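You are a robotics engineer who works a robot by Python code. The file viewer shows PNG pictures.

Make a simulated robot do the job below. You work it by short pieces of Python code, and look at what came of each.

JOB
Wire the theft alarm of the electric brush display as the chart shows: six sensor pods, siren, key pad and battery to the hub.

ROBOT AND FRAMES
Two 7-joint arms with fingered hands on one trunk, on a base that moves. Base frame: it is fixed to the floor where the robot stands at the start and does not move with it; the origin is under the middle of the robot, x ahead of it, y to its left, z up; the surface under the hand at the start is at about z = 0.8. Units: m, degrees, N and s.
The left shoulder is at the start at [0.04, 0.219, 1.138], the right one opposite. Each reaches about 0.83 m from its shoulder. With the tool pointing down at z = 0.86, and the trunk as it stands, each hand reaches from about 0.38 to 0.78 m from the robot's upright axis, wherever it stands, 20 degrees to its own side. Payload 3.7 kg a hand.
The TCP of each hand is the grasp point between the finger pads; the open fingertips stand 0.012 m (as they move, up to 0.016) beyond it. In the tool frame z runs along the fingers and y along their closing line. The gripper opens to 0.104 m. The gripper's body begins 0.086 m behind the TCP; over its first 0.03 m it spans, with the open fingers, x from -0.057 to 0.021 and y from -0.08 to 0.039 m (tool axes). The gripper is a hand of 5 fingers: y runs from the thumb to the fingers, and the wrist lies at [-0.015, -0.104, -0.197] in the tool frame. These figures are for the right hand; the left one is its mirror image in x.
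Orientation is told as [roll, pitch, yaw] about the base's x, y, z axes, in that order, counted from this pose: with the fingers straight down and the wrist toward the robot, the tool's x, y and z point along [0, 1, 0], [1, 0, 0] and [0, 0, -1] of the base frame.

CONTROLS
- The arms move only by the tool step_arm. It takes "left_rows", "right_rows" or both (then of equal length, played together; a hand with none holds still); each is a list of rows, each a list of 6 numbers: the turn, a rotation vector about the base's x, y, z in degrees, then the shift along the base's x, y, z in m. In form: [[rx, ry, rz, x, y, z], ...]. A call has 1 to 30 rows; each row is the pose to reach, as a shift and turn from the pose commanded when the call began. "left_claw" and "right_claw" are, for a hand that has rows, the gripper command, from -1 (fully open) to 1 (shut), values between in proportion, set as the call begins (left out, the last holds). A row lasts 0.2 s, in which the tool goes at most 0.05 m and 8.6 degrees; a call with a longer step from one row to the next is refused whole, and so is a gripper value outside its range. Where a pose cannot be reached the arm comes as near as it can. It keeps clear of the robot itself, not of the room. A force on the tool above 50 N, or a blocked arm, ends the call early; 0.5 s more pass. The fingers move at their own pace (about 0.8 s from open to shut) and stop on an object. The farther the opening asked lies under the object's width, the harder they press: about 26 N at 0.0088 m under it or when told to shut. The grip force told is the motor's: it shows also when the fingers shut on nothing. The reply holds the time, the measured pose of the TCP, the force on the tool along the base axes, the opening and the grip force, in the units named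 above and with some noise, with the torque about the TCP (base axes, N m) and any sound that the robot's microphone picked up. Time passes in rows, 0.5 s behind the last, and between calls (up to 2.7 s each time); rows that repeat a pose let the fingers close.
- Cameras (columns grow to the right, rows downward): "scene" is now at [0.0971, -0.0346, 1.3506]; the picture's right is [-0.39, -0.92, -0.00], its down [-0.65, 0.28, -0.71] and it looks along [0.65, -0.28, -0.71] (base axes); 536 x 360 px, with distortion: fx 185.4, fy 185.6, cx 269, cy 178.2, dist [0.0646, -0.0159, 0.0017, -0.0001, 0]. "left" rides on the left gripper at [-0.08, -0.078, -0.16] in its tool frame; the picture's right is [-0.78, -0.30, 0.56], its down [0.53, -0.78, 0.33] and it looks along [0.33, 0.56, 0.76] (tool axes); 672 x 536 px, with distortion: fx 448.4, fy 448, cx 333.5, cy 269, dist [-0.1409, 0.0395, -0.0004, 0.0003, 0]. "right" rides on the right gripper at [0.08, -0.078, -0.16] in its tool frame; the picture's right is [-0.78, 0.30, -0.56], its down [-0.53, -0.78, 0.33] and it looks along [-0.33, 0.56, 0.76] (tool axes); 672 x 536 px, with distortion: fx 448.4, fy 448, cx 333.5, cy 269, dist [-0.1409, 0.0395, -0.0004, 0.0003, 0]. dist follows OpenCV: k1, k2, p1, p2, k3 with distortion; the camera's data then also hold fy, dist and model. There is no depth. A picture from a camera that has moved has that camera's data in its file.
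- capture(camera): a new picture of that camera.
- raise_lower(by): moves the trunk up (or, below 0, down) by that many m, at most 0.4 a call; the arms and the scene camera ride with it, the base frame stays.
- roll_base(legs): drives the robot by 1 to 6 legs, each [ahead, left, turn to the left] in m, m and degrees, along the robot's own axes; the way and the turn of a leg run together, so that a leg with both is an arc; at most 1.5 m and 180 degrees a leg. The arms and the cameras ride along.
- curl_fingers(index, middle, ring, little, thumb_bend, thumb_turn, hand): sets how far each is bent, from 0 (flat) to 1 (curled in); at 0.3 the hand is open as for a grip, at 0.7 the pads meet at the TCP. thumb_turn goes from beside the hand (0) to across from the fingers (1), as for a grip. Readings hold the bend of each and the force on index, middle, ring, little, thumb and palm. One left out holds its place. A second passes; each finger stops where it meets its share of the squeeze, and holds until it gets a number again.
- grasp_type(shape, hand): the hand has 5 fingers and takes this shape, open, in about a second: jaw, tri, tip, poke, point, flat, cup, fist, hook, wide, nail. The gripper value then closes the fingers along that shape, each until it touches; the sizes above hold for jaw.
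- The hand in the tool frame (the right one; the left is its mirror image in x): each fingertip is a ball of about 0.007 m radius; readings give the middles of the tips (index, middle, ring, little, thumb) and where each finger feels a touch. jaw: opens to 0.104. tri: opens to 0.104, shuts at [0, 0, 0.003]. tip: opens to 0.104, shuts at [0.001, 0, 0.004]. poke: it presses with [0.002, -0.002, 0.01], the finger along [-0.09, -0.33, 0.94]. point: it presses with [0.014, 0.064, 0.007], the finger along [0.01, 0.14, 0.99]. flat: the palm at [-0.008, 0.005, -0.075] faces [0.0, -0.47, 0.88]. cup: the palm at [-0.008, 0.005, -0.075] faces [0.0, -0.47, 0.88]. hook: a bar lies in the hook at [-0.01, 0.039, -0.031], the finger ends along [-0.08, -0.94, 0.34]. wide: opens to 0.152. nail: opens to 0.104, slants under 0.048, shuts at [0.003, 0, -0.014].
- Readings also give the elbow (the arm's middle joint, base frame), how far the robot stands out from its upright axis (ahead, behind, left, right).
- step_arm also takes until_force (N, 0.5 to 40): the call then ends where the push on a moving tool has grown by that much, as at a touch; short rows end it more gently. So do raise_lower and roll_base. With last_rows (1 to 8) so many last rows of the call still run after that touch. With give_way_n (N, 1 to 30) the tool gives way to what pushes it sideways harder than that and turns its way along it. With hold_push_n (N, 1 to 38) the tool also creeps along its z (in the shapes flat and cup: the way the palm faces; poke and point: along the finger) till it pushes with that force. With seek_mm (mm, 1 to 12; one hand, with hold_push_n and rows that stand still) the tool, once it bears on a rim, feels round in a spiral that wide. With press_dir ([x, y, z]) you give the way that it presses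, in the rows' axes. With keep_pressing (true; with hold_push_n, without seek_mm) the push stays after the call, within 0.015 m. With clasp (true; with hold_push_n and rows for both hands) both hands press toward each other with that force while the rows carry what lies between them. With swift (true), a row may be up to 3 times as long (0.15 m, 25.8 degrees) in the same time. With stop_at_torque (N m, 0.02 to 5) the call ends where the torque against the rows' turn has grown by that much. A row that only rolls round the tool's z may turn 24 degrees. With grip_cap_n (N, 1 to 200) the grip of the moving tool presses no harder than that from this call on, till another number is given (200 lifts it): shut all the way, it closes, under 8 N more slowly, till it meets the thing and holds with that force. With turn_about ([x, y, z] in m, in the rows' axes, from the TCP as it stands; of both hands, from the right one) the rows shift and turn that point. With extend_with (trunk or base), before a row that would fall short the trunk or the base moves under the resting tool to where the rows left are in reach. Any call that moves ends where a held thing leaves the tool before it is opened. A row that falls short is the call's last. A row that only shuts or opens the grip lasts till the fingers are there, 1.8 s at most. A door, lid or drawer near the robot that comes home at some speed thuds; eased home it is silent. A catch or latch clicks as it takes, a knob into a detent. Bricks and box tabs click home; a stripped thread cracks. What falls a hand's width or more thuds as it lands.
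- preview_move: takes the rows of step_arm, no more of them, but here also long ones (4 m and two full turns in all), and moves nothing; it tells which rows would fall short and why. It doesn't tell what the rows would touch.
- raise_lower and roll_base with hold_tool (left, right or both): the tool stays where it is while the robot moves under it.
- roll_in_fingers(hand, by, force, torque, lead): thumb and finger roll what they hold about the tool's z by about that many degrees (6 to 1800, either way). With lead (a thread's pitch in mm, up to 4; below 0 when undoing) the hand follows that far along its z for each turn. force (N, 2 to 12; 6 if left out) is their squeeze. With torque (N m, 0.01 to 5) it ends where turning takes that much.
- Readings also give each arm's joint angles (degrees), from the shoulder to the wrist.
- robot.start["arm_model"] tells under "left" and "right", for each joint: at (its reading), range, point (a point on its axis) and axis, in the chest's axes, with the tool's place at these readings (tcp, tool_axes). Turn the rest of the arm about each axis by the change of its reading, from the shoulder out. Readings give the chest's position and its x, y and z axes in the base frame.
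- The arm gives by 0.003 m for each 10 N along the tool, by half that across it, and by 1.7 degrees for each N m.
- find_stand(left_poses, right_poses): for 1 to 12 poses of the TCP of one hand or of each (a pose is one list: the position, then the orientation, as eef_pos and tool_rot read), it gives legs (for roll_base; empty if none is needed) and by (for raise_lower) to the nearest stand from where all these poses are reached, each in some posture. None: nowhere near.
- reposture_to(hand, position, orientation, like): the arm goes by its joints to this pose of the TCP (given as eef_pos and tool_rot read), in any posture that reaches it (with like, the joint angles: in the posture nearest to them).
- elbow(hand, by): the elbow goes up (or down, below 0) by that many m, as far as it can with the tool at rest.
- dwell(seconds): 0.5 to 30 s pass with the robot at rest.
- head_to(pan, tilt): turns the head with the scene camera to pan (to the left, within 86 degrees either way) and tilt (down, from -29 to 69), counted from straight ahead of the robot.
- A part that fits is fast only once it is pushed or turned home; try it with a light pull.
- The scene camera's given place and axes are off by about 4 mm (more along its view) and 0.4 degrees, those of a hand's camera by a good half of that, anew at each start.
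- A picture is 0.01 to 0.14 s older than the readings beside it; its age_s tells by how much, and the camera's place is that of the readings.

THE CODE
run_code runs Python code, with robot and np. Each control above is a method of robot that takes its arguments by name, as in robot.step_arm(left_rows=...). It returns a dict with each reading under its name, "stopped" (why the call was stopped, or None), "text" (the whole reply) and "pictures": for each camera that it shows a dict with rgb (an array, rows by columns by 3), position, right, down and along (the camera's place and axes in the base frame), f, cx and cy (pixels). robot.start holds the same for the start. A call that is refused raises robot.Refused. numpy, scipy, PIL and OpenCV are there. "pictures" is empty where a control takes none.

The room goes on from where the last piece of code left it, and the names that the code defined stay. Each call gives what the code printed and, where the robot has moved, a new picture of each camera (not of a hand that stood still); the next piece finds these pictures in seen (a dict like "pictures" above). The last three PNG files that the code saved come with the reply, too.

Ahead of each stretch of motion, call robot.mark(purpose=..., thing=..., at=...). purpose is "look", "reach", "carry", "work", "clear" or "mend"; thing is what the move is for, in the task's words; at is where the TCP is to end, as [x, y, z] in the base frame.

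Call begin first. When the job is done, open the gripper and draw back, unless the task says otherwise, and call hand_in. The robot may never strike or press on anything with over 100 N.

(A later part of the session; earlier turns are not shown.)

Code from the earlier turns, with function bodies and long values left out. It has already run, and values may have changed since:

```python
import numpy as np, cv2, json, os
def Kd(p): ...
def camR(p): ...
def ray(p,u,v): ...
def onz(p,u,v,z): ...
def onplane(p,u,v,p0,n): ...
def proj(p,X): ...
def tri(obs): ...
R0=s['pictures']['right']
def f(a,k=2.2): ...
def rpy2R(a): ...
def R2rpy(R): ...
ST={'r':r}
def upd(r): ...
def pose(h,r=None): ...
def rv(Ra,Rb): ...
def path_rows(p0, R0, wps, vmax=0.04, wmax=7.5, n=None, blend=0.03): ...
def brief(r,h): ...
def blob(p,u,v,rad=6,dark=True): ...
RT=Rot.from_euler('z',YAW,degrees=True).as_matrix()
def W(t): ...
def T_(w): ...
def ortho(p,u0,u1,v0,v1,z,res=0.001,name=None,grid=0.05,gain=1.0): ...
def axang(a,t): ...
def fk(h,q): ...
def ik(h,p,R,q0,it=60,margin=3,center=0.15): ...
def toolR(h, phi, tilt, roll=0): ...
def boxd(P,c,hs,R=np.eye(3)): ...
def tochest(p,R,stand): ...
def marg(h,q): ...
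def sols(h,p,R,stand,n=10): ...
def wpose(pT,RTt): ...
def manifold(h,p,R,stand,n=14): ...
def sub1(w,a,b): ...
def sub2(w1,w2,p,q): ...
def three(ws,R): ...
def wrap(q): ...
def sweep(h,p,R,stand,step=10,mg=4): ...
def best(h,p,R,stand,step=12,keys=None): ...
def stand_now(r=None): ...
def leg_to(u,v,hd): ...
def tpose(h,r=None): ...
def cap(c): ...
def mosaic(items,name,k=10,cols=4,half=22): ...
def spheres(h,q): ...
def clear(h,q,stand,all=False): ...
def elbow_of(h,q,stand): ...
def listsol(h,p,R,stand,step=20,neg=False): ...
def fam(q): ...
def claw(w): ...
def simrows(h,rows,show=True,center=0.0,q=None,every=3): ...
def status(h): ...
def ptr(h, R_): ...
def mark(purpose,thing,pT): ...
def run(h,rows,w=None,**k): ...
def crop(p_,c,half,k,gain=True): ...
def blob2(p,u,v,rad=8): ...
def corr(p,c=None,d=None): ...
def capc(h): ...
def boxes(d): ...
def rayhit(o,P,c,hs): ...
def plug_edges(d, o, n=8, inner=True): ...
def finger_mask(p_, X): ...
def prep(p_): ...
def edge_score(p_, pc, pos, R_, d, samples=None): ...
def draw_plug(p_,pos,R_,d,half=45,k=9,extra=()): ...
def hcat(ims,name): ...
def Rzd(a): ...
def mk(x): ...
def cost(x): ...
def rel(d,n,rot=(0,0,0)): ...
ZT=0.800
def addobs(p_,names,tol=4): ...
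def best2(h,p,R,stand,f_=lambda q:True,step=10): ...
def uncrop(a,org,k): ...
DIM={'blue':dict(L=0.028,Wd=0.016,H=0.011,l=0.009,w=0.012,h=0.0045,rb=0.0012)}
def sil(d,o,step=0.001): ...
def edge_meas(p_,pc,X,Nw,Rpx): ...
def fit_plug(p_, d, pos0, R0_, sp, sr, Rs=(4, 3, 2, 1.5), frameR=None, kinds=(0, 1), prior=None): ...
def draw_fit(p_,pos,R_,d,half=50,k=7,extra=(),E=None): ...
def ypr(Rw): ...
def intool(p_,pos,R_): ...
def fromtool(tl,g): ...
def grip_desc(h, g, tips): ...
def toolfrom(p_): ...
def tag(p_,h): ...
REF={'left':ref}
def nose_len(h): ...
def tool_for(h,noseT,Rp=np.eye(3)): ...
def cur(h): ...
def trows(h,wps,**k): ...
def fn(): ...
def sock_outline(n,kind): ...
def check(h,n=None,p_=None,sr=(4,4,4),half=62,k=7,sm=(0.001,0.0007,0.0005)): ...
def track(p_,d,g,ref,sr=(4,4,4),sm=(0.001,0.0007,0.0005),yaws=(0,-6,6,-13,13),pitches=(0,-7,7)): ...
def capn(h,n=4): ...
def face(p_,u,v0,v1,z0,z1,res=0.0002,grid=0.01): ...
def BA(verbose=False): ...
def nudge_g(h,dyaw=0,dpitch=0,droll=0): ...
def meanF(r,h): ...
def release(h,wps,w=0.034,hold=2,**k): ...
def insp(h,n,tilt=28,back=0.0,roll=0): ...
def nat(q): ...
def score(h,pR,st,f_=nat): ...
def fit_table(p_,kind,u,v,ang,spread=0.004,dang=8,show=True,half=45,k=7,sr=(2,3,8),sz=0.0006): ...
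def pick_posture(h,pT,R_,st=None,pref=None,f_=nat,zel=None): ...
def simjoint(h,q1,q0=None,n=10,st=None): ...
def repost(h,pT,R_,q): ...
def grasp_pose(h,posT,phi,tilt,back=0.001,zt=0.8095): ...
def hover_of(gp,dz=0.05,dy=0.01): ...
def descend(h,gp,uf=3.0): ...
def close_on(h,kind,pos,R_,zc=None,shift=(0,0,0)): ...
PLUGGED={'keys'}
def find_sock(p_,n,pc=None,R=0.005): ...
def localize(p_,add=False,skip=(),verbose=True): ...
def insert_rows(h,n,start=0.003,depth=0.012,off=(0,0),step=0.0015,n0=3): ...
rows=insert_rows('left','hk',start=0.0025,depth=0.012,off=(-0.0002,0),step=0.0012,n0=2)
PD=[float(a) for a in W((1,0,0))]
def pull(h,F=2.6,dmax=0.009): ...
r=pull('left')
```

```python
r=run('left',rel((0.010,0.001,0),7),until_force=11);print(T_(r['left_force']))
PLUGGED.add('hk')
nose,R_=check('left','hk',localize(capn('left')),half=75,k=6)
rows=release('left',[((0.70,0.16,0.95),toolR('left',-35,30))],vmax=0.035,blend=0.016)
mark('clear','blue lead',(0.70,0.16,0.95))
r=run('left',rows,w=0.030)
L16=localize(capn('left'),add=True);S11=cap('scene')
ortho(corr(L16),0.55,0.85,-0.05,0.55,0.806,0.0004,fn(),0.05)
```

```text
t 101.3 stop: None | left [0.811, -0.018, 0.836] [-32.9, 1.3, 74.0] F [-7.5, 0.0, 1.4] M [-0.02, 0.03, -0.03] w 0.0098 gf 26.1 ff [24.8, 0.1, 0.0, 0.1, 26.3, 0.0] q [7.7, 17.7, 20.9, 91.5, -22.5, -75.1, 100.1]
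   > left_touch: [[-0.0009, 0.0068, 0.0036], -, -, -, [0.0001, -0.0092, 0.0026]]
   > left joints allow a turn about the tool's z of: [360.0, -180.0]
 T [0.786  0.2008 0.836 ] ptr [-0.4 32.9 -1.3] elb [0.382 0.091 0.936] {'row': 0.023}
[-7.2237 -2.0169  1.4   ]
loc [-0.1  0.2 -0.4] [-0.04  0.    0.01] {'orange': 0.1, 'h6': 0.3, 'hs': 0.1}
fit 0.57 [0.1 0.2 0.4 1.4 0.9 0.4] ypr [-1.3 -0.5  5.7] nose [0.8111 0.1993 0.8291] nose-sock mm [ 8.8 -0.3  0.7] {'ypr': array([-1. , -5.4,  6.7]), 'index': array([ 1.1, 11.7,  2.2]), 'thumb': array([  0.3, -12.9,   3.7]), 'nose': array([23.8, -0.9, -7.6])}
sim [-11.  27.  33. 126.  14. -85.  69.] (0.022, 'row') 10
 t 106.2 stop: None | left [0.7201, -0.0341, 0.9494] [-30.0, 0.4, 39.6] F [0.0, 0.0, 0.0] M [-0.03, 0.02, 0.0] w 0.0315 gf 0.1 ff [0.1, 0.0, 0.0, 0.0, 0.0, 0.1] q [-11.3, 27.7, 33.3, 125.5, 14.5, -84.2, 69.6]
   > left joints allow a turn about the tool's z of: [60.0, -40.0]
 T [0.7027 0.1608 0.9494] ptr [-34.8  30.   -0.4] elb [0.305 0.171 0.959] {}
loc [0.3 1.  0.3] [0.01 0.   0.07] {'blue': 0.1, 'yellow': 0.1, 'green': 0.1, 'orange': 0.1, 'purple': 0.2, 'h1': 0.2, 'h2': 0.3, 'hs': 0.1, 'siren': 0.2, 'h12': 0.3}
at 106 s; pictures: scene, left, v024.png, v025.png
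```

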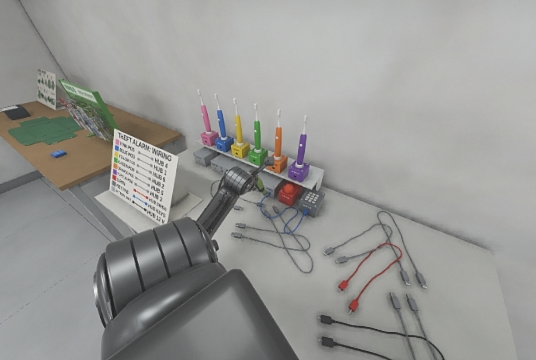

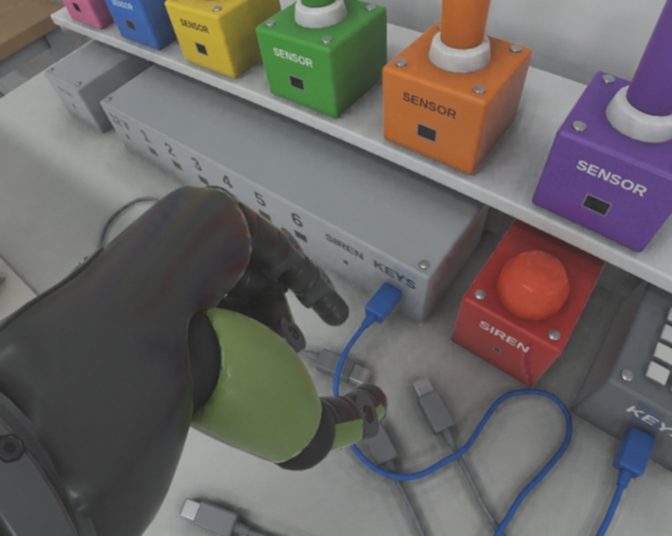

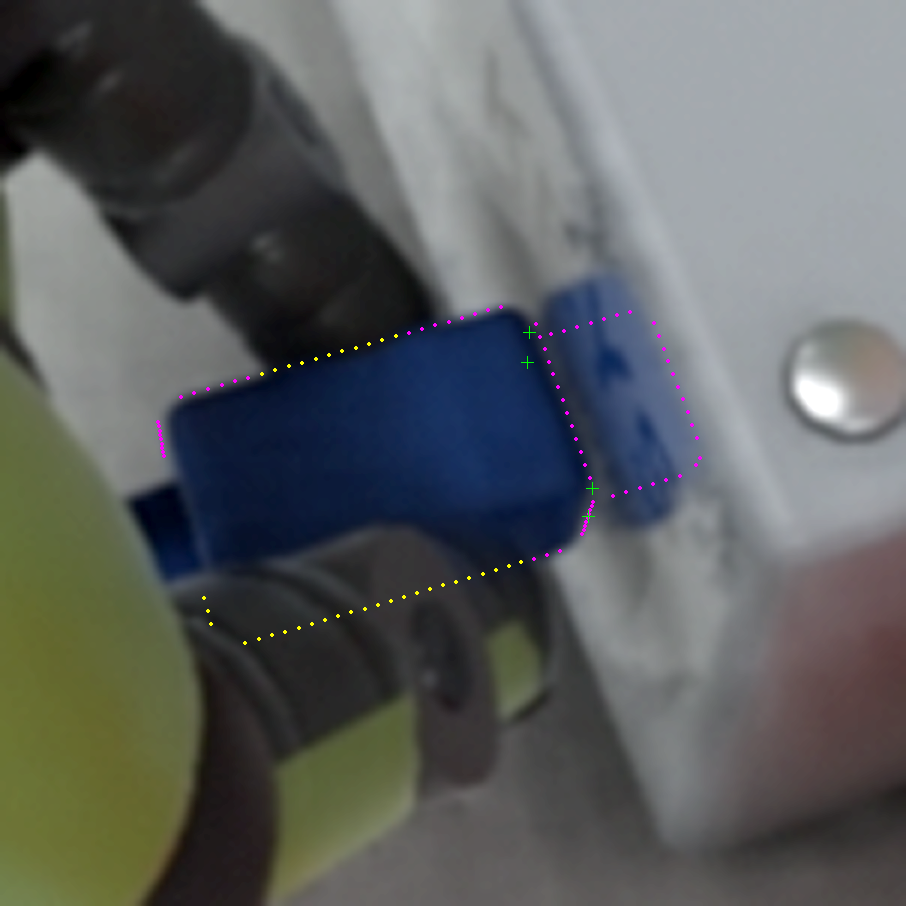

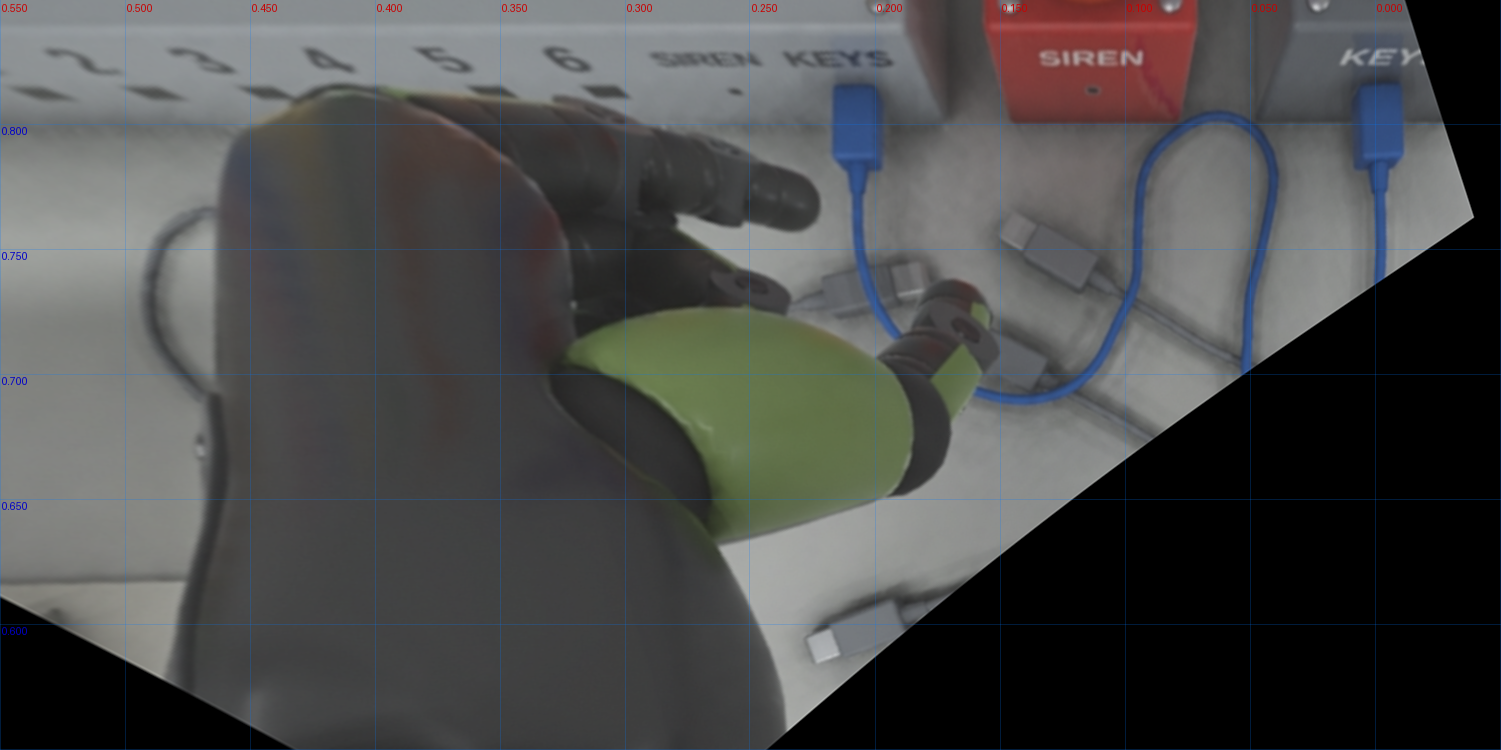

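```python
DIM['black']=dict(L=0.028,Wd=0.016,H=0.012,l=0.009,w=0.0055,h=0.0055,rb=0.0012,round=True)
DIM['red']=dict(L=0.028,Wd=0.016,H=0.012,l=0.012,w=0.0035,h=0.0035,rb=0.0012,round=True)
DIM['grey']=dict(L=0.028,Wd=0.016,H=0.012,l=0.012,w=0.012,h=0.008,rb=0.0012)
ortho(corr(R0),0.40,0.65,-0.33,-0.12,0.808,0.00025,fn(),0.02)
pos,R_=fit_table(R0,'black',0.494,-0.193,110,half=25,k=14)
st=stand_now()
for q in sweep('left',(0.494,-0.193,0.8125),toolR('left',110,30),st,15,mg=0):
    if q[0]>-30 and -140<q[2]<75:print('   ',q.round(),elbow_of('left',q,st).round(2),clear('left',q,st))
gp=grasp_pose('left',T_(pos),110,30);hv=hover_of(gp)
wps=[((0.70,0.02,0.97),toolR('left',-105,22)),((0.60,-0.16,0.95),toolR('left',-185,22)),hv]
rows=trows('left',wps,vmax=0.04,wmax=8.2,blend=0.04);print(len(rows));simrows('left',rows,every=3);print(robot.preview_move(left_rows=rows[:30])['text'].split('\n')[0])
```

```text
plug [ 0.4914 -0.1916  0.8058] [110.6  -1.4  -1.1] 0.79 [0.1 0.2 0.6 1.5 1.5 0.7]
    [ 59.  19. -92.  75. 105. -93. -75.] [0.57 0.01 1.07] (0.035, 'table')
    [ 59.  19. -92.  75. -75.  93. 105.] [0.57 0.01 1.07] (0.035, 'table')
    [  68.   17. -107.   75.  117.  -85.  -78.] [ 0.58 -0.01  1.11] (0.035, 'table')
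    [  68.   17. -107.   75.  -63.   85.  102.] [ 0.58 -0.01  1.11] (0.035, 'table')
    [  76.   14. -121.   75.  129.  -77.  -84.] [ 0.59 -0.03  1.15] (0.035, 'table')
    [  76.   14. -121.   75.  -51.   77.   96.] [ 0.59 -0.03  1.15] (0.035, 'table')
    [  84.    8. -135.   75.  143.  -70.  -91.] [ 0.6  -0.06  1.18] (0.035, 'table')
    [  84.    8. -135.   75.  -37.   70.   89.] [ 0.6  -0.06  1.18] (0.035, 'table')
    [  41.   15.  -62.   75.   82. -112.  -74.] [0.51 0.   1.  ] (0.035, 'table')
    [ 41.  15. -62.  75. -98. 112. 106.] [0.51 0.   1.  ] (0.035, 'table')
    [  50.   18.  -77.   75.   94. -103.  -73.] [0.54 0.01 1.04] (0.035, 'table')
    [ 50.  18. -77.  75. -86. 103. 107.] [0.54 0.01 1.04] (0.035, 'table')
29
0 [0.703 0.157 0.95 ] [-12.  28.  33. 126.  16. -84.  69.] 0.0 elb [0.3  0.18 0.96] {}
3 [0.702 0.113 0.957] [-14.  34.  32. 125.  32. -78.  55.] 0.0 elb [0.31 0.2  0.98] {}
6 [0.7   0.065 0.964] [-12.  43.  28. 121.  50. -74.  38.] 0.0 elb [0.33 0.23 1.01] {}
9 [0.696 0.017 0.969] [ -4.  50.  18. 115.  66. -74.  21.] 0.0 elb [0.38 0.25 1.03] {}
12 [ 0.667 -0.037  0.964] [  5.  51.   5. 112.  78. -77.   3.] 0.0 elb [0.41 0.24 1.04] {}
15 [ 0.637 -0.091  0.958] [ 19.  47.  -9. 107.  85. -84. -12.] 0.0 elb [0.45 0.2  1.03] {}
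18 [ 0.607 -0.144  0.952] [ 31.  39. -22. 101.  88. -94. -25.] 0.0 elb [0.49 0.15 1.02] {}
21 [ 0.575 -0.174  0.925] [  37.   30.  -34.   93.   89. -104.  -40.] 0.0 elb [0.51 0.09 1.02] {}
24 [ 0.542 -0.194  0.891] [  41.   21.  -45.   84.   87. -112.  -55.] 0.0 elb [0.52 0.04 1.02] {}
27 [ 0.512 -0.212  0.859] [  48.   14.  -63.   76.   89. -113.  -69.] 0.0 elb [ 0.54 -0.01  1.03] {}
28 [ 0.509 -0.214  0.856] [  48.   14.  -65.   75.   89. -113.  -70.] 0.0 elb [ 0.54 -0.01  1.03] {}
left hand would fall short: row 24, 25, 26, 27, 28, 29 (row 24: the arm would meet the robot's body; short by 0.007 m and 159.0 degrees; another posture of the arm reaches the last pose; with extend_with the robot looks for a place from which the rows are in reach)
at 106 s; pictures: scene, v026.png, v027.png
```

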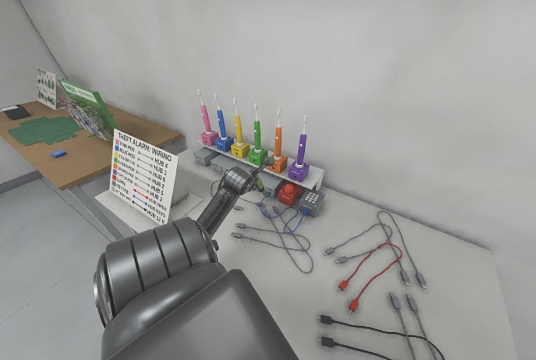

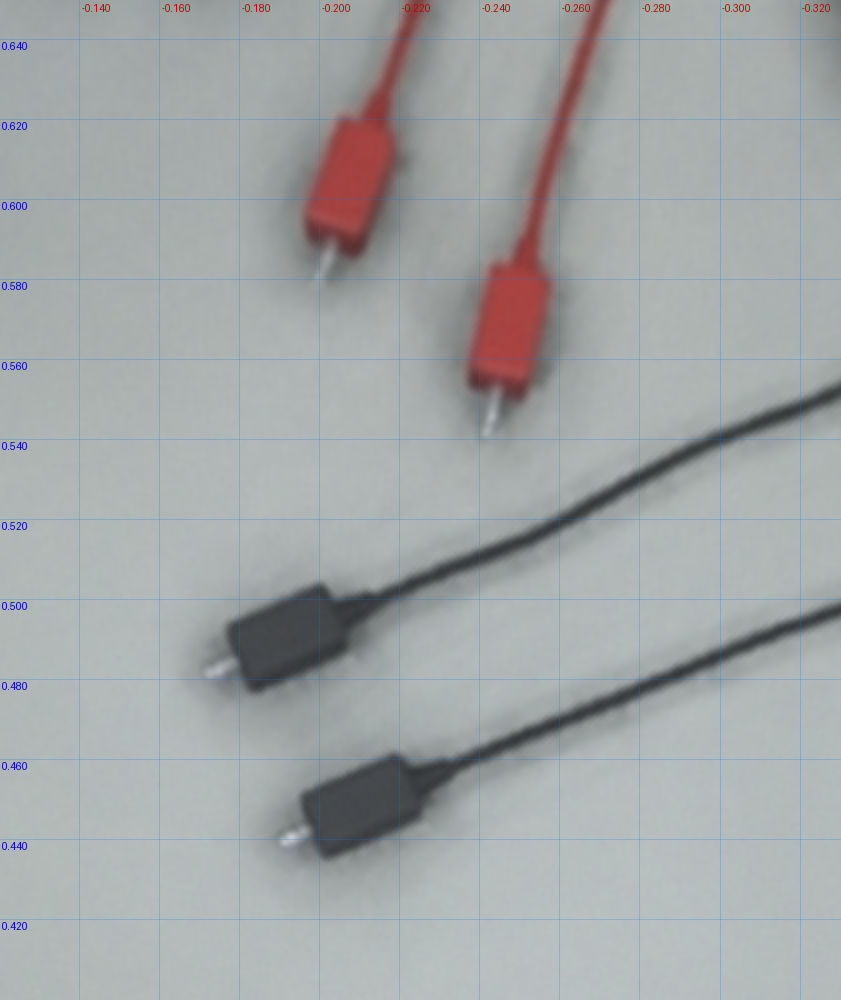

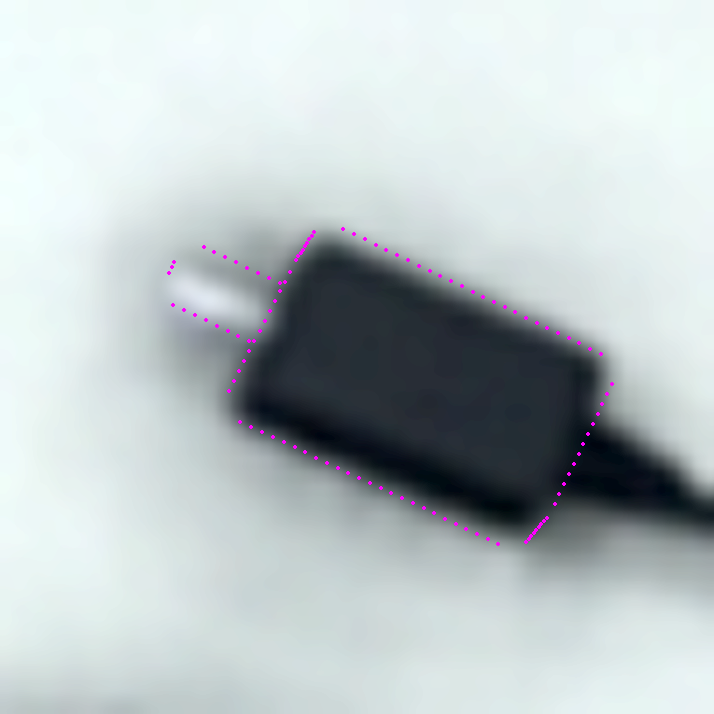

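```python
def unwrap_rows(rows):
    out=[];prev=np.zeros(3)
    for r_ in rows:
        w=np.array(r_[:3]);a=np.linalg.norm(w)
        if a>1e-6:
            alt=w*(a-360)/a
            if np.linalg.norm(alt-prev)<np.linalg.norm(w-prev):w=alt
        out.append([*map(float,w),*r_[3:]]);prev=w
    return out
def trows(h,wps,**k):
    p0,R0_=cur(h);return unwrap_rows(path_rows(p0,R0_,[(W(a),RT@b) for a,b in wps],**k))
def prev(h,rows): return robot.preview_move(**{h+'_rows':rows})['text'].split('\n')[0]
rows=trows('left',wps,vmax=0.04,wmax=8.2,blend=0.04);print(np.round(rows[20:],3)[:,:3]);print(prev('left',rows))
```

```text
[[   7.807   -6.172 -159.242]
 [   6.971   -5.607 -167.244]
 [   6.038   -4.973 -175.241]
 [   4.998   -4.262 -183.23 ]
 [   3.838   -3.466 -191.209]
 [   2.544   -2.575 -199.178]
 [   1.098   -1.575 -207.131]
 [  -0.099   -0.745 -213.084]
 [  -0.521   -0.452 -215.066]]
every row is in reach
at 106 s; pictures: scene
```

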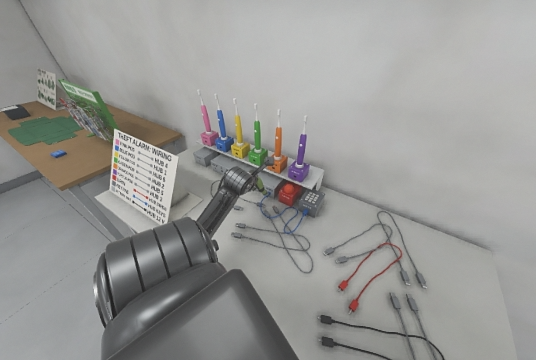

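```python
mark('reach','black lead',hv[0])
r=run('left',rows,w=0.028)
Lh=capn('left');pos,R_=fit_table(Lh,'black',0.4914,-0.1916,110.6,spread=0.002,dang=3,half=60,k=8)
```

```text
t 113.1 stop: None | left [0.4341, -0.3436, 0.8552] [-30.0, -0.2, -175.8] F [1.1, 0.2, 1.3] M [-0.03, 0.01, -0.01] w 0.0294 gf 0.0 ff [0.1, 0.0, 0.0, 0.1, 0.0, 0.0] q [57.7, 17.0, -80.2, 75.5, 101.8, -103.1, -71.2]
   > left joints allow a turn about the tool's z of: [100.0, -240.0]
 T [ 0.5105 -0.2142  0.8552] ptr [109.8  30.    0.2] elb [ 0.567 -0.004  1.073] {}
plug [ 0.4896 -0.1911  0.805 ] [113.5  -0.2   0.8] 0.81 [0.1 0.2 0.5 0.9 1.2 0.5]
at 113 s; pictures: scene, left, v028.png
```

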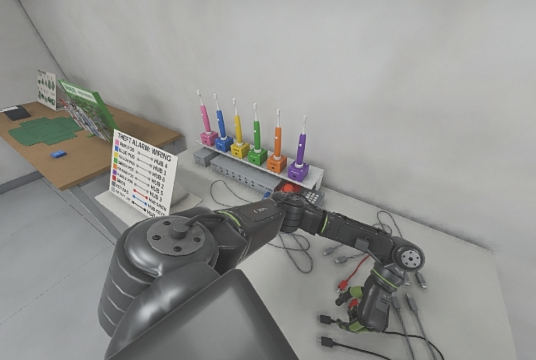

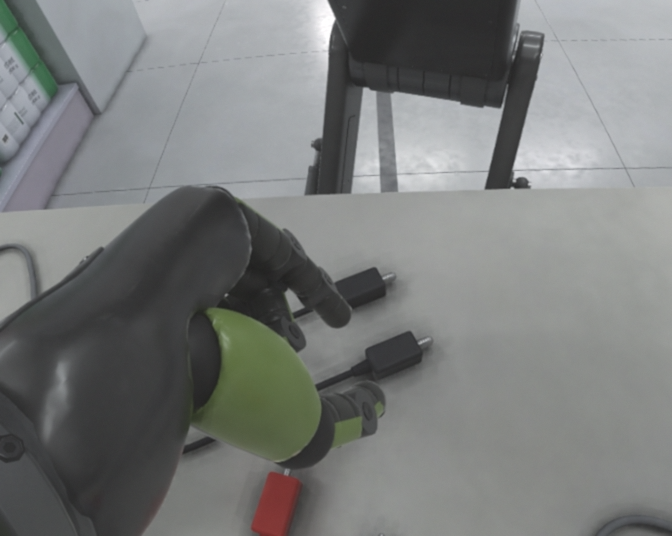

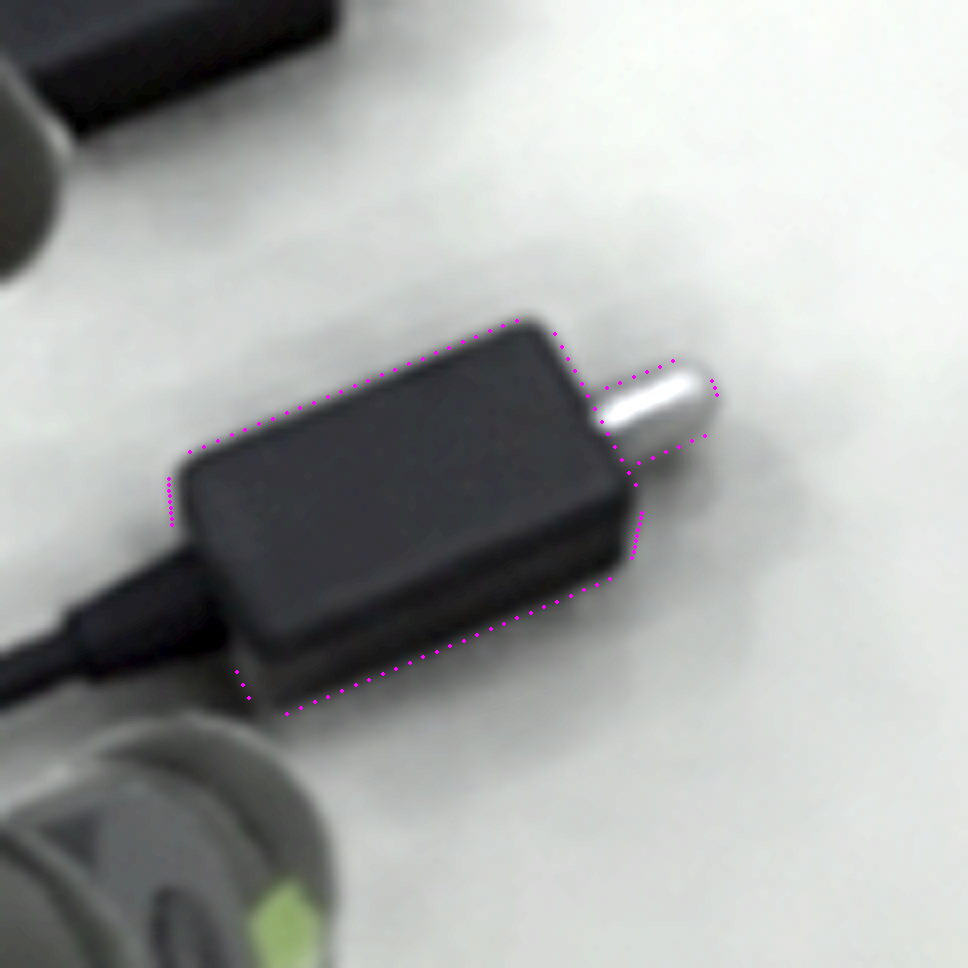

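```python
res_=[]
for L_ in(0.0265,0.027,0.0275,0.028):
  for Wd in(0.015,0.0155,0.016):
    for H in(0.011,0.012):
      for rb in(0.0012,0.002):
        d=dict(DIM['black'],L=L_,Wd=Wd,H=H,rb=rb);a,b,i=fit_plug(Lh,d,W((0.4896,-0.1911,ZT+H/2)),R_,(0.002,0.002,0.0001),(0.3,0.3,3),kinds=(0,));res_.append((round(i['score'],3),L_,Wd,H,rb))
print(sorted(res_)[::-1][:8])
```

```text
[(0.901, 0.028, 0.016, 0.012, 0.002), (0.901, 0.0275, 0.016, 0.012, 0.002), (0.899, 0.027, 0.0155, 0.012, 0.0012), (0.897, 0.0275, 0.0155, 0.012, 0.0012), (0.896, 0.0275, 0.016, 0.011, 0.0012), (0.894, 0.027, 0.016, 0.012, 0.0012), (0.889, 0.0275, 0.016, 0.012, 0.0012), (0.875, 0.028, 0.016, 0.011, 0.0012)]
at 113 s; pictures: none, as the robot has not moved
```

```python
for k_ in DIM:DIM[k_].update(L=0.0275,rb=0.0017)
DIM['blue']['l']=0.0092;DIM['black']['l']=0.0092
def pick(h,kind,pos,R_,phi,tilt,zt=0.8090,back=0.001,zc=None,lat=0.0):
    pT=T_(pos);gp=grasp_pose(h,pT+lat*np.array([-np.sin(np.radians(phi)),np.cos(np.radians(phi)),0]),phi,tilt,back=back,zt=zt)
    r=descend(h,gp,2.5);y=ypr(R_)
    p_=capn(h);pos,R_=fit_table(p_,kind,pT[0],pT[1],y[0],spread=0.0015,dang=3,show=False,sr=(4,5,6),sz=0.0005 if zc is None else 0.0015)
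    pp,RR=p_['tool'];tp=(pp+p_['tips'][[0,4]]@RR.T-pos)@R_;print('tips in plug',(tp*1000).round(1).tolist())
    m=tp.mean(0)
    if abs(m[0])>0.006 or abs(m[1])>0.0045 or m[2]>0.0052:
        print('NOT CLOSING');draw_fit(p_,pos,R_,DIM[kind],70,7).save(fn());return pos,R_
    sh=RT.T@R_@np.array([-(m[0]+back),-m[1],0]);sh[2]=0
    close_on(h,kind,pos,R_,zc=zc,shift=sh if np.linalg.norm(sh)>0.0008 else (0,0,0));return pos,R_
pos,R_=pick('left','black',pos,R_,111,30)
```

```text
sim (0.034, 'table')
 t 116.5 stop: stopped in row 9 (left hand): the force on the tool changed by as much as was asked; the commanded pose now lies on the row's line, as far along as the tool got | left [0.421, -0.3199, 0.8131] [-30.2, -0.2, -174.8] F [0.2, -0.3, 0.8] M [0.03, 0.04, 0.0] w 0.0277 gf 0.0 ff [0.1, 0.0, 0.0, 0.0, 1.5, 0.0] q [52.8, 19.3, -81.7, 76.6, 98.2, -99.0, -72.9]
   > left_touch: [-, -, -, -, [0.0048, -0.0224, 0.0116]]
   > left joints allow a turn about the tool's z of: [110.0, -220.0]
   > stopped in row 9 (left hand): the force on the tool changed by as much as was asked; the commanded pose now lies on the row's line, as far along as the tool got
 T [ 0.4915 -0.1949  0.8131] ptr [110.8  30.2   0.2] elb [0.551 0.014 1.049] {'table': 0.036}
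plug [ 0.4895 -0.1916  0.8058] [114.1  -0.8   1.3] 0.81 [0.1 0.2 0.4 1.4 1.2 0.5]
tips in plug [[1.4, 20.3, 3.4], [-3.2, -20.8, 4.0]]
 t 118.4 stop: None | left [0.4212, -0.3184, 0.8124] [-30.2, -0.2, -174.8] F [0.7, -0.2, 0.7] M [-0.01, 0.0, -0.04] w 0.0146 gf 11.5 ff [9.8, 0.0, 0.0, 0.0, 9.9, 0.0] q [52.8, 19.3, -81.7, 76.6, 98.2, -99.0, -73.0]
   > left_mean force: [0.23, -0.11, 0.74]
   > left_touch: [[-0.0012, 0.009, 0.0024], -, -, -, [-0.0012, -0.0082, 0.0008]]
   > right_mean force: [0.0, 0.02, -0.14]
   > left joints allow a turn about the tool's z of: [110.0, -220.0]
 T [ 0.4913 -0.1934  0.8124] ptr [110.8  30.2   0.2] elb [0.551 0.014 1.049] {'table': 0.036}
held [ 0.4894 -0.1916  0.806 ] [110.4  -1.2  -0.1] 0.72 ref [-1.4 -0.2  5.1] {'ypr': array([-0.4, -3.3, -0.2]), 'index': array([-1.4, 12.9,  4.5]), 'thumb': array([ -1.4, -13.2,   5.7]), 'nose': array([25.6,  0.3, -8. ])}
at 118 s; pictures: scene, left, v029.png
```

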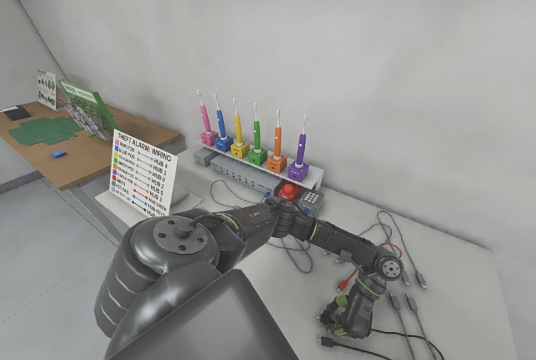

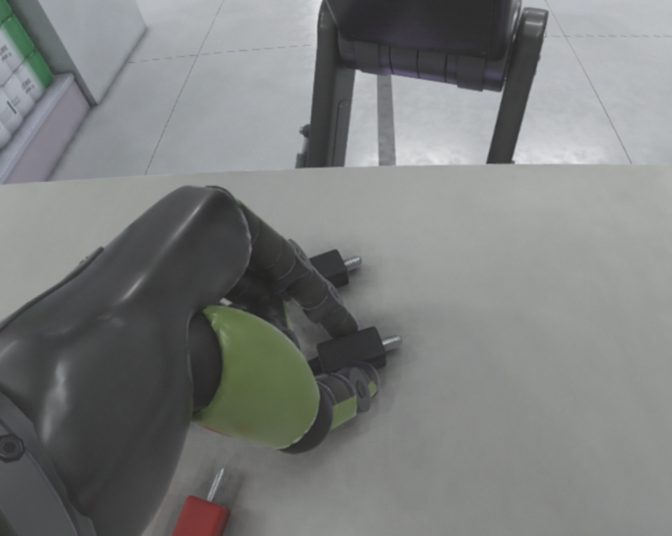

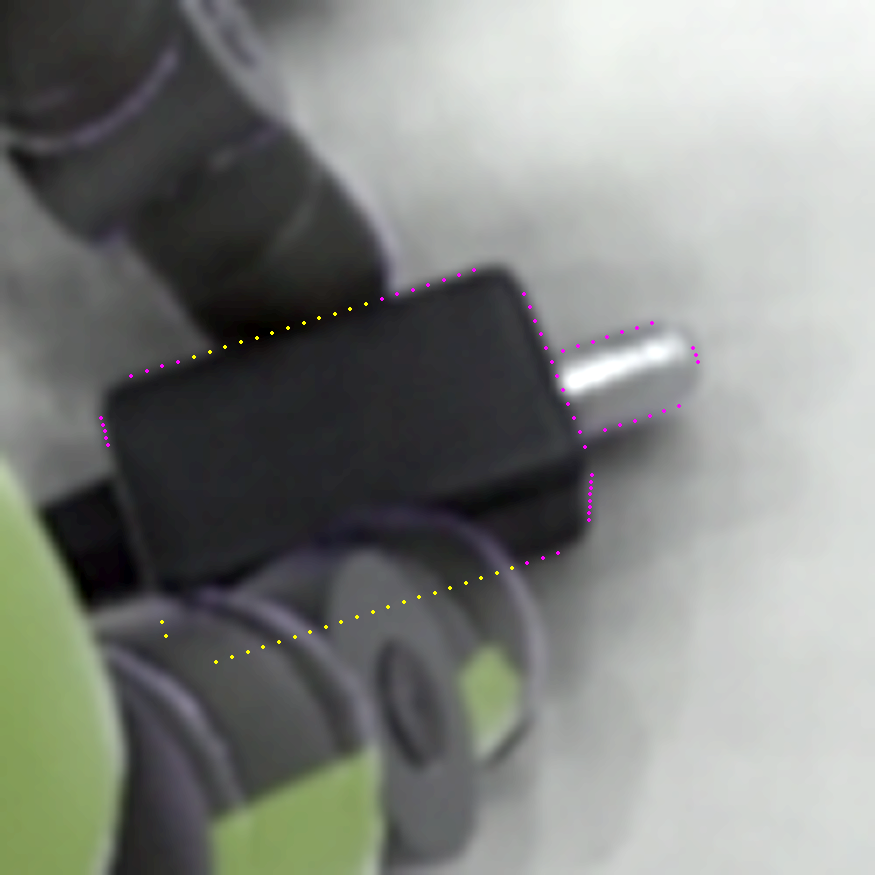

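```python
REF['left'][2]=0.0044
def score2(h,pR,st,f_=nat):
    qs=[q for q in sweep(h,*pR,st,10,mg=0) if f_(q)];bs=(-99,None,0);good=0
    for q in qs:
        c=clear(h,q,st,True);sc=min(marg(h,q),min(c.get('chart',0.05),c.get('table',0.05)+0.015)*1000);good+=sc>12
        if sc>bs[0]:bs=(sc,q)
    return round(bs[0]),good,None if bs[1] is None else bs[1].round().astype(int).tolist()
for hd,v in[(-20,0.0),(-20,0.1),(-30,0.05),(-30,0.12),(-40,0.05),(-40,0.12),(-10,0.12)]:
    st=(0.18,v,hd,1.228);print(st,'h12',score2('left',insp('left','h12',27,0.02),st)[:2],'B',score2('left',((0.56,0.06,0.8125),toolR('left',-113,30)),st)[:2],'pink',score2('left',insp('left','pink',27),st)[:2])
    for tilt,roll in[(27,20),(27,35),(15,30),(15,45)]:
        print('     bat',tilt,roll,score2('left',insp('left','bat',tilt,0.02,roll),st),score2('left',insp('left','bat',tilt,-0.005,roll),st)[:2])
```

```text
(0.18, 0.0, -20, 1.228) h12 (29, 3) B (22, np.int64(13)) pink (32, np.int64(4))
     bat 27 20 (-3, 0, [27, 26, 69, 56, -45, -30, 61]) (9, 0)
     bat 27 35 (23, 2, [29, 22, 74, 51, -96, -18, 99]) (27, 3)
     bat 15 30 (31, 3, [35, 25, 72, 47, -88, -31, 82]) (31, 3)
     bat 15 45 (34, np.int64(5), [34, 25, 72, 36, -129, -35, 121]) (15, np.int64(7))
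(0.18, 0.1, -20, 1.228) h12 (20, np.int64(3)) B (25, np.int64(8)) pink (35, np.int64(4))
     bat 27 20 (3, 0, [33, 7, 74, 75, -52, -32, 55]) (11, 0)
     bat 27 35 (20, 1, [29, 5, 72, 70, -91, -22, 91]) (27, 2)
     bat 15 30 (30, 2, [36, 7, 71, 67, -88, -35, 77]) (33, np.int64(3))
     bat 15 45 (32, np.int64(3), [29, 9, 62, 58, -112, -41, 107]) (34, np.int64(4))
(0.18, 0.05, -30, 1.228) h12 (24, 2) B (18, np.int64(11)) pink (47, np.int64(5))
     bat 27 20 (-14, 0, [10, 24, 70, 70, -35, -40, 67]) (-3, 0)
     bat 27 35 (16, 1, [13, 19, 72, 66, -69, -27, 89]) (25, 2)
     bat 15 30 (29, 2, [20, 22, 72, 64, -66, -40, 74]) (38, 2)
     bat 15 45 (43, 3, [18, 21, 69, 56, -99, -39, 105]) (45, np.int64(4))
(0.18, 0.12, -30, 1.228) h12 (24, np.int64(2)) B (20, np.int64(8)) pink (38, np.int64(6))
     bat 27 20 (-3, 0, [19, 11, 75, 82, -43, -40, 60]) (8, 0)
     bat 27 35 (11, 0, [16, 8, 71, 78, -73, -31, 87]) (21, 1)
     bat 15 30 (26, 1, [23, 11, 71, 75, -71, -43, 73]) (35, 2)
     bat 15 45 (33, np.int64(2), [21, 10, 68, 67, -102, -41, 101]) (36, np.int64(3))
(0.18, 0.05, -40, 1.228) h12 (7, 0) B (14, np.int64(4)) pink (39, np.int64(9))
     bat 27 20 (-17, 0, [-7, 93, -78, 71, 25, -44, -167]) (-23, 0)
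     bat 27 35 (-7, 0, [-8, 24, 71, 67, -55, -36, 98]) (6, 0)
     bat 15 30 (9, 0, [-2, 28, 72, 65, -49, -48, 81]) (19, 1)
     bat 15 45 (38, 2, [3, 25, 74, 58, -83, -42, 103]) (46, 3)
(0.18, 0.12, -40, 1.228) h12 (13, 1) B (16, np.int64(8)) pink (35, np.int64(7))
     bat 27 20 (-10, 0, [-30, 96, -50, 84, 27, -56, -167]) (-17, 0)
     bat 27 35 (-2, 0, [2, 13, 74, 80, -62, -37, 89]) (12, 0)
     bat 15 30 (0, 0, [3, 19, 69, 78, -54, -54, 78]) (11, 0)
     bat 15 45 (28, 1, [7, 15, 71, 70, -85, -46, 98]) (38, np.int64(2))
(0.18, 0.12, -10, 1.228) h12 (12, np.int64(1)) B (33, np.int64(9)) pink (36, np.int64(4))
     bat 27 20 (-4, 0, [43, -3, 73, 71, -69, -26, 61]) (0, 0)
     bat 27 35 (13, 1, [39, -4, 71, 65, -120, -21, 108]) (15, 1)
     bat 15 30 (18, 1, [45, -2, 71, 60, -110, -33, 89]) (19, 1)
     bat 15 45 (23, np.int64(3), [39, 1, 63, 50, -133, -43, 116]) (15, np.int64(2))
at 118 s; pictures: none, as the robot has not moved
```

```python
p_,R_=tpose('left')
wps=[(p_+[0.005,-0.005,0.07],R_),((0.58,-0.17,1.04),toolR('left',-185,26)),((0.70,-0.02,1.08),toolR('left',-110,34)),((0.70,0.12,1.05),toolR('left',-60,40))]
rows=trows('left',wps,vmax=0.035,wmax=8.2,blend=0.03);print(len(rows));q,wst=simrows('left',rows,every=3);print(prev('left',rows[:30]))
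```

```text
27
0 [ 0.492 -0.194  0.821] [  53.   19.  -81.   77.   99. -100.  -72.] 0.0 elb [0.55 0.01 1.05] {'table': 0.044}
3 [ 0.51  -0.193  0.906] [  59.   26.  -74.   87.  107. -101.  -59.] 0.0 elb [0.57 0.04 1.08] {}
6 [ 0.542 -0.182  0.967] [ 61.  38. -66.  94. 112. -93. -42.] 0.0 elb [0.57 0.11 1.11] {}
9 [ 0.574 -0.172  1.027] [ 63.  49. -59. 102. 114. -83. -24.] 0.0 elb [0.55 0.16 1.14] {}
12 [ 0.611 -0.131  1.05 ] [ 60.  63. -55. 106. 115. -72. -12.] 0.0 elb [0.51 0.23 1.16] {}
15 [ 0.65  -0.082  1.063] [ 56.  77. -52. 109. 116. -59.  -1.] 0.0 elb [0.46 0.28 1.19] {}
18 [ 0.689 -0.033  1.076] [ 54.  88. -53. 111. 111. -47.  18.] 0.0 elb [0.42 0.3  1.23] {}
21 [0.7   0.03  1.069] [ 49. 103. -58. 119.  99. -28.  43.] 0.0 elb [0.36 0.32 1.27] {}
24 [0.7   0.098 1.055] [ 51. 112. -70. 125.  56. -22.  97.] 0.0 elb [0.31 0.32 1.3 ] {}
26 [0.7   0.121 1.05 ] [ 58. 113. -77. 127.  46. -27. 110.] 0.0 elb [0.3  0.32 1.29] {}
every row is in reach
at 118 s; pictures: scene
```

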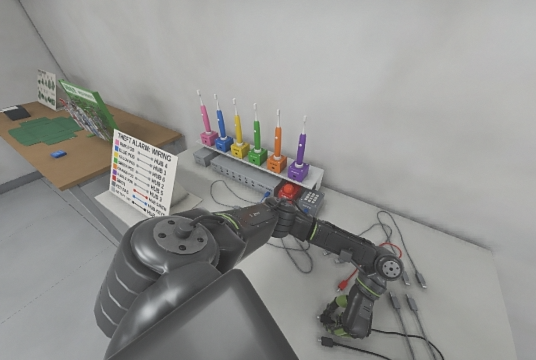

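```python
for z,t1,t2,t3 in[(1.0,22,22,30),(1.02,15,12,30),(1.05,12,8,30),(0.98,18,15,30)]:
    wps=[(p_+[0.005,-0.005,0.06],R_),((0.59,-0.16,z-0.02),toolR('left',-185,t1)),((0.70,0.0,z),toolR('left',-105,t2)),((0.71,0.14,z),toolR('left',-50,t3))]
    rows=trows('left',wps,vmax=0.035,wmax=8.2,blend=0.03);q,wst=simrows('left',rows,show=False);print(z,t1,t2,t3,len(rows),q.round(),elbow_of('left',q,stand_now()).round(2),wst,prev('left',rows[:30]))
```

```text
1.0 22 22 30 28 [ 50. 106. -73. 126.  35. -44. 122.] [0.34 0.32 1.28] (0.044, 'table') every row is in reach
1.02 15 12 30 29 [ 52. 107. -71. 127.  41. -46. 118.] [0.34 0.32 1.28] (0.043, 'table') every row is in reach
1.05 12 8 30 29 [ 56. 109. -68. 127.  48. -49. 111.] [0.33 0.32 1.28] (0.043, 'table') every row is in reach
0.98 18 15 30 29 [ 46. 104. -73. 125.  30. -43. 127.] [0.35 0.32 1.28] (0.043, 'table') every row is in reach
at 118 s; pictures: scene
```

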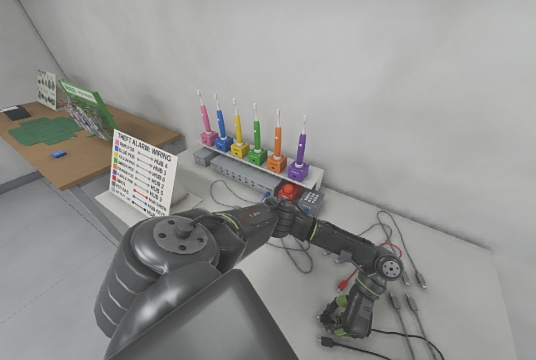

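```python
wps=[(p_+[0.005,-0.005,0.06],R_),((0.59,-0.16,1.02),toolR('left',-185,18)),((0.70,0.0,1.04),toolR('left',-105,16)),((0.71,0.14,1.02),toolR('left',-50,32))]
rows=trows('left',wps,vmax=0.035,wmax=8.2,blend=0.03);print(len(rows))
mark('carry','black lead',wps[-1][0])
r=run('left',rows)
S12=cap('scene');Lq=localize(capn('left'),add=True);nose,R_=check('left',None,Lq)
ortho(S12,0.35,0.85,-0.55,0.45,0.805,0.0007,fn(),0.05)
for q in sweep('left',*tpose('left'),stand_now(),20,mg=0):
    if nat(q):print('   ',q.round(),elbow_of('left',q,stand_now()).round(2))
```

```text
29
 t 125.2 stop: None | left [0.7208, -0.0577, 1.0187] [-31.6, 0.2, 24.7] F [-0.2, -0.9, 0.1] M [-0.03, -0.04, 0.01] w 0.0146 gf 11.7 ff [9.7, 0.0, 0.0, 0.1, 9.6, 0.1] q [53.6, 108.0, -72.6, 127.5, 39.1, -44.4, 120.1]
   > left_touch: [[-0.0005, 0.0077, 0.0029], -, -, -, [-0.0017, -0.0079, 0.0042]]
   > left joints allow a turn about the tool's z of: [360.0, -100.0]
 T [0.7098 0.1383 1.0187] ptr [-49.7  31.6  -0.2] elb [0.333 0.318 1.282] {}
loc [ 0.6  1.4 -0.1] [ 0.   -0.01  0.05] {'blue': 0.2, 'yellow': 0.1, 'green': 0.1, 'orange': 0.1, 'purple': 0.2, 'h1': 0.1, 'siren': 0.2, 'h12': 0.1}
fit 0.89 [0.1 0.2 0.4 2.  0.9 0.4] ypr [-47.    3.5  -0.8] nose [0.7277 0.1188 1.0148] nose-sock mm  {'ypr': array([ 2.7, -0.2, -0.5]), 'index': array([-1.1, 13.1,  4.1]), 'thumb': array([ -1.4, -13.6,   4.8]), 'nose': array([26.3,  1.4, -6.3])}
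    [ 127.  112. -128.  128.   43.  -62.   96.] [0.31 0.32 1.16]
    [ 76. 106. -90. 128.  41. -50. 113.] [0.33 0.33 1.25]
    [ 26. 113. -52. 128.  33. -38. 134.] [0.35 0.31 1.33]
    [ -0. 125. -39. 128.  16. -30. 164.] [0.39 0.26 1.4 ]
    [ -16.  138.  -37.  128.   -9.  -29. -158.] [0.44 0.2  1.45]
    [  42.   -5.   64.  128.   -8. -106.   -5.] [ 0.5  -0.07  1.  ]
    [  28.    4.   53.  128.    5. -107.   15.] [0.45 0.   0.96]
    [  14.   15.   45.  128.   17. -103.   34.] [0.41 0.08 0.94]
    [  2.  28.  40. 128.  28. -96.  51.] [0.36 0.16 0.96]
    [-11.  42.  37. 128.  36. -86.  67.] [0.33 0.23 1.  ]
    [-27.  55.  39. 128.  41. -75.  81.] [0.32 0.29 1.07]
at 125 s; pictures: scene, left, v030.png, v031.png
```

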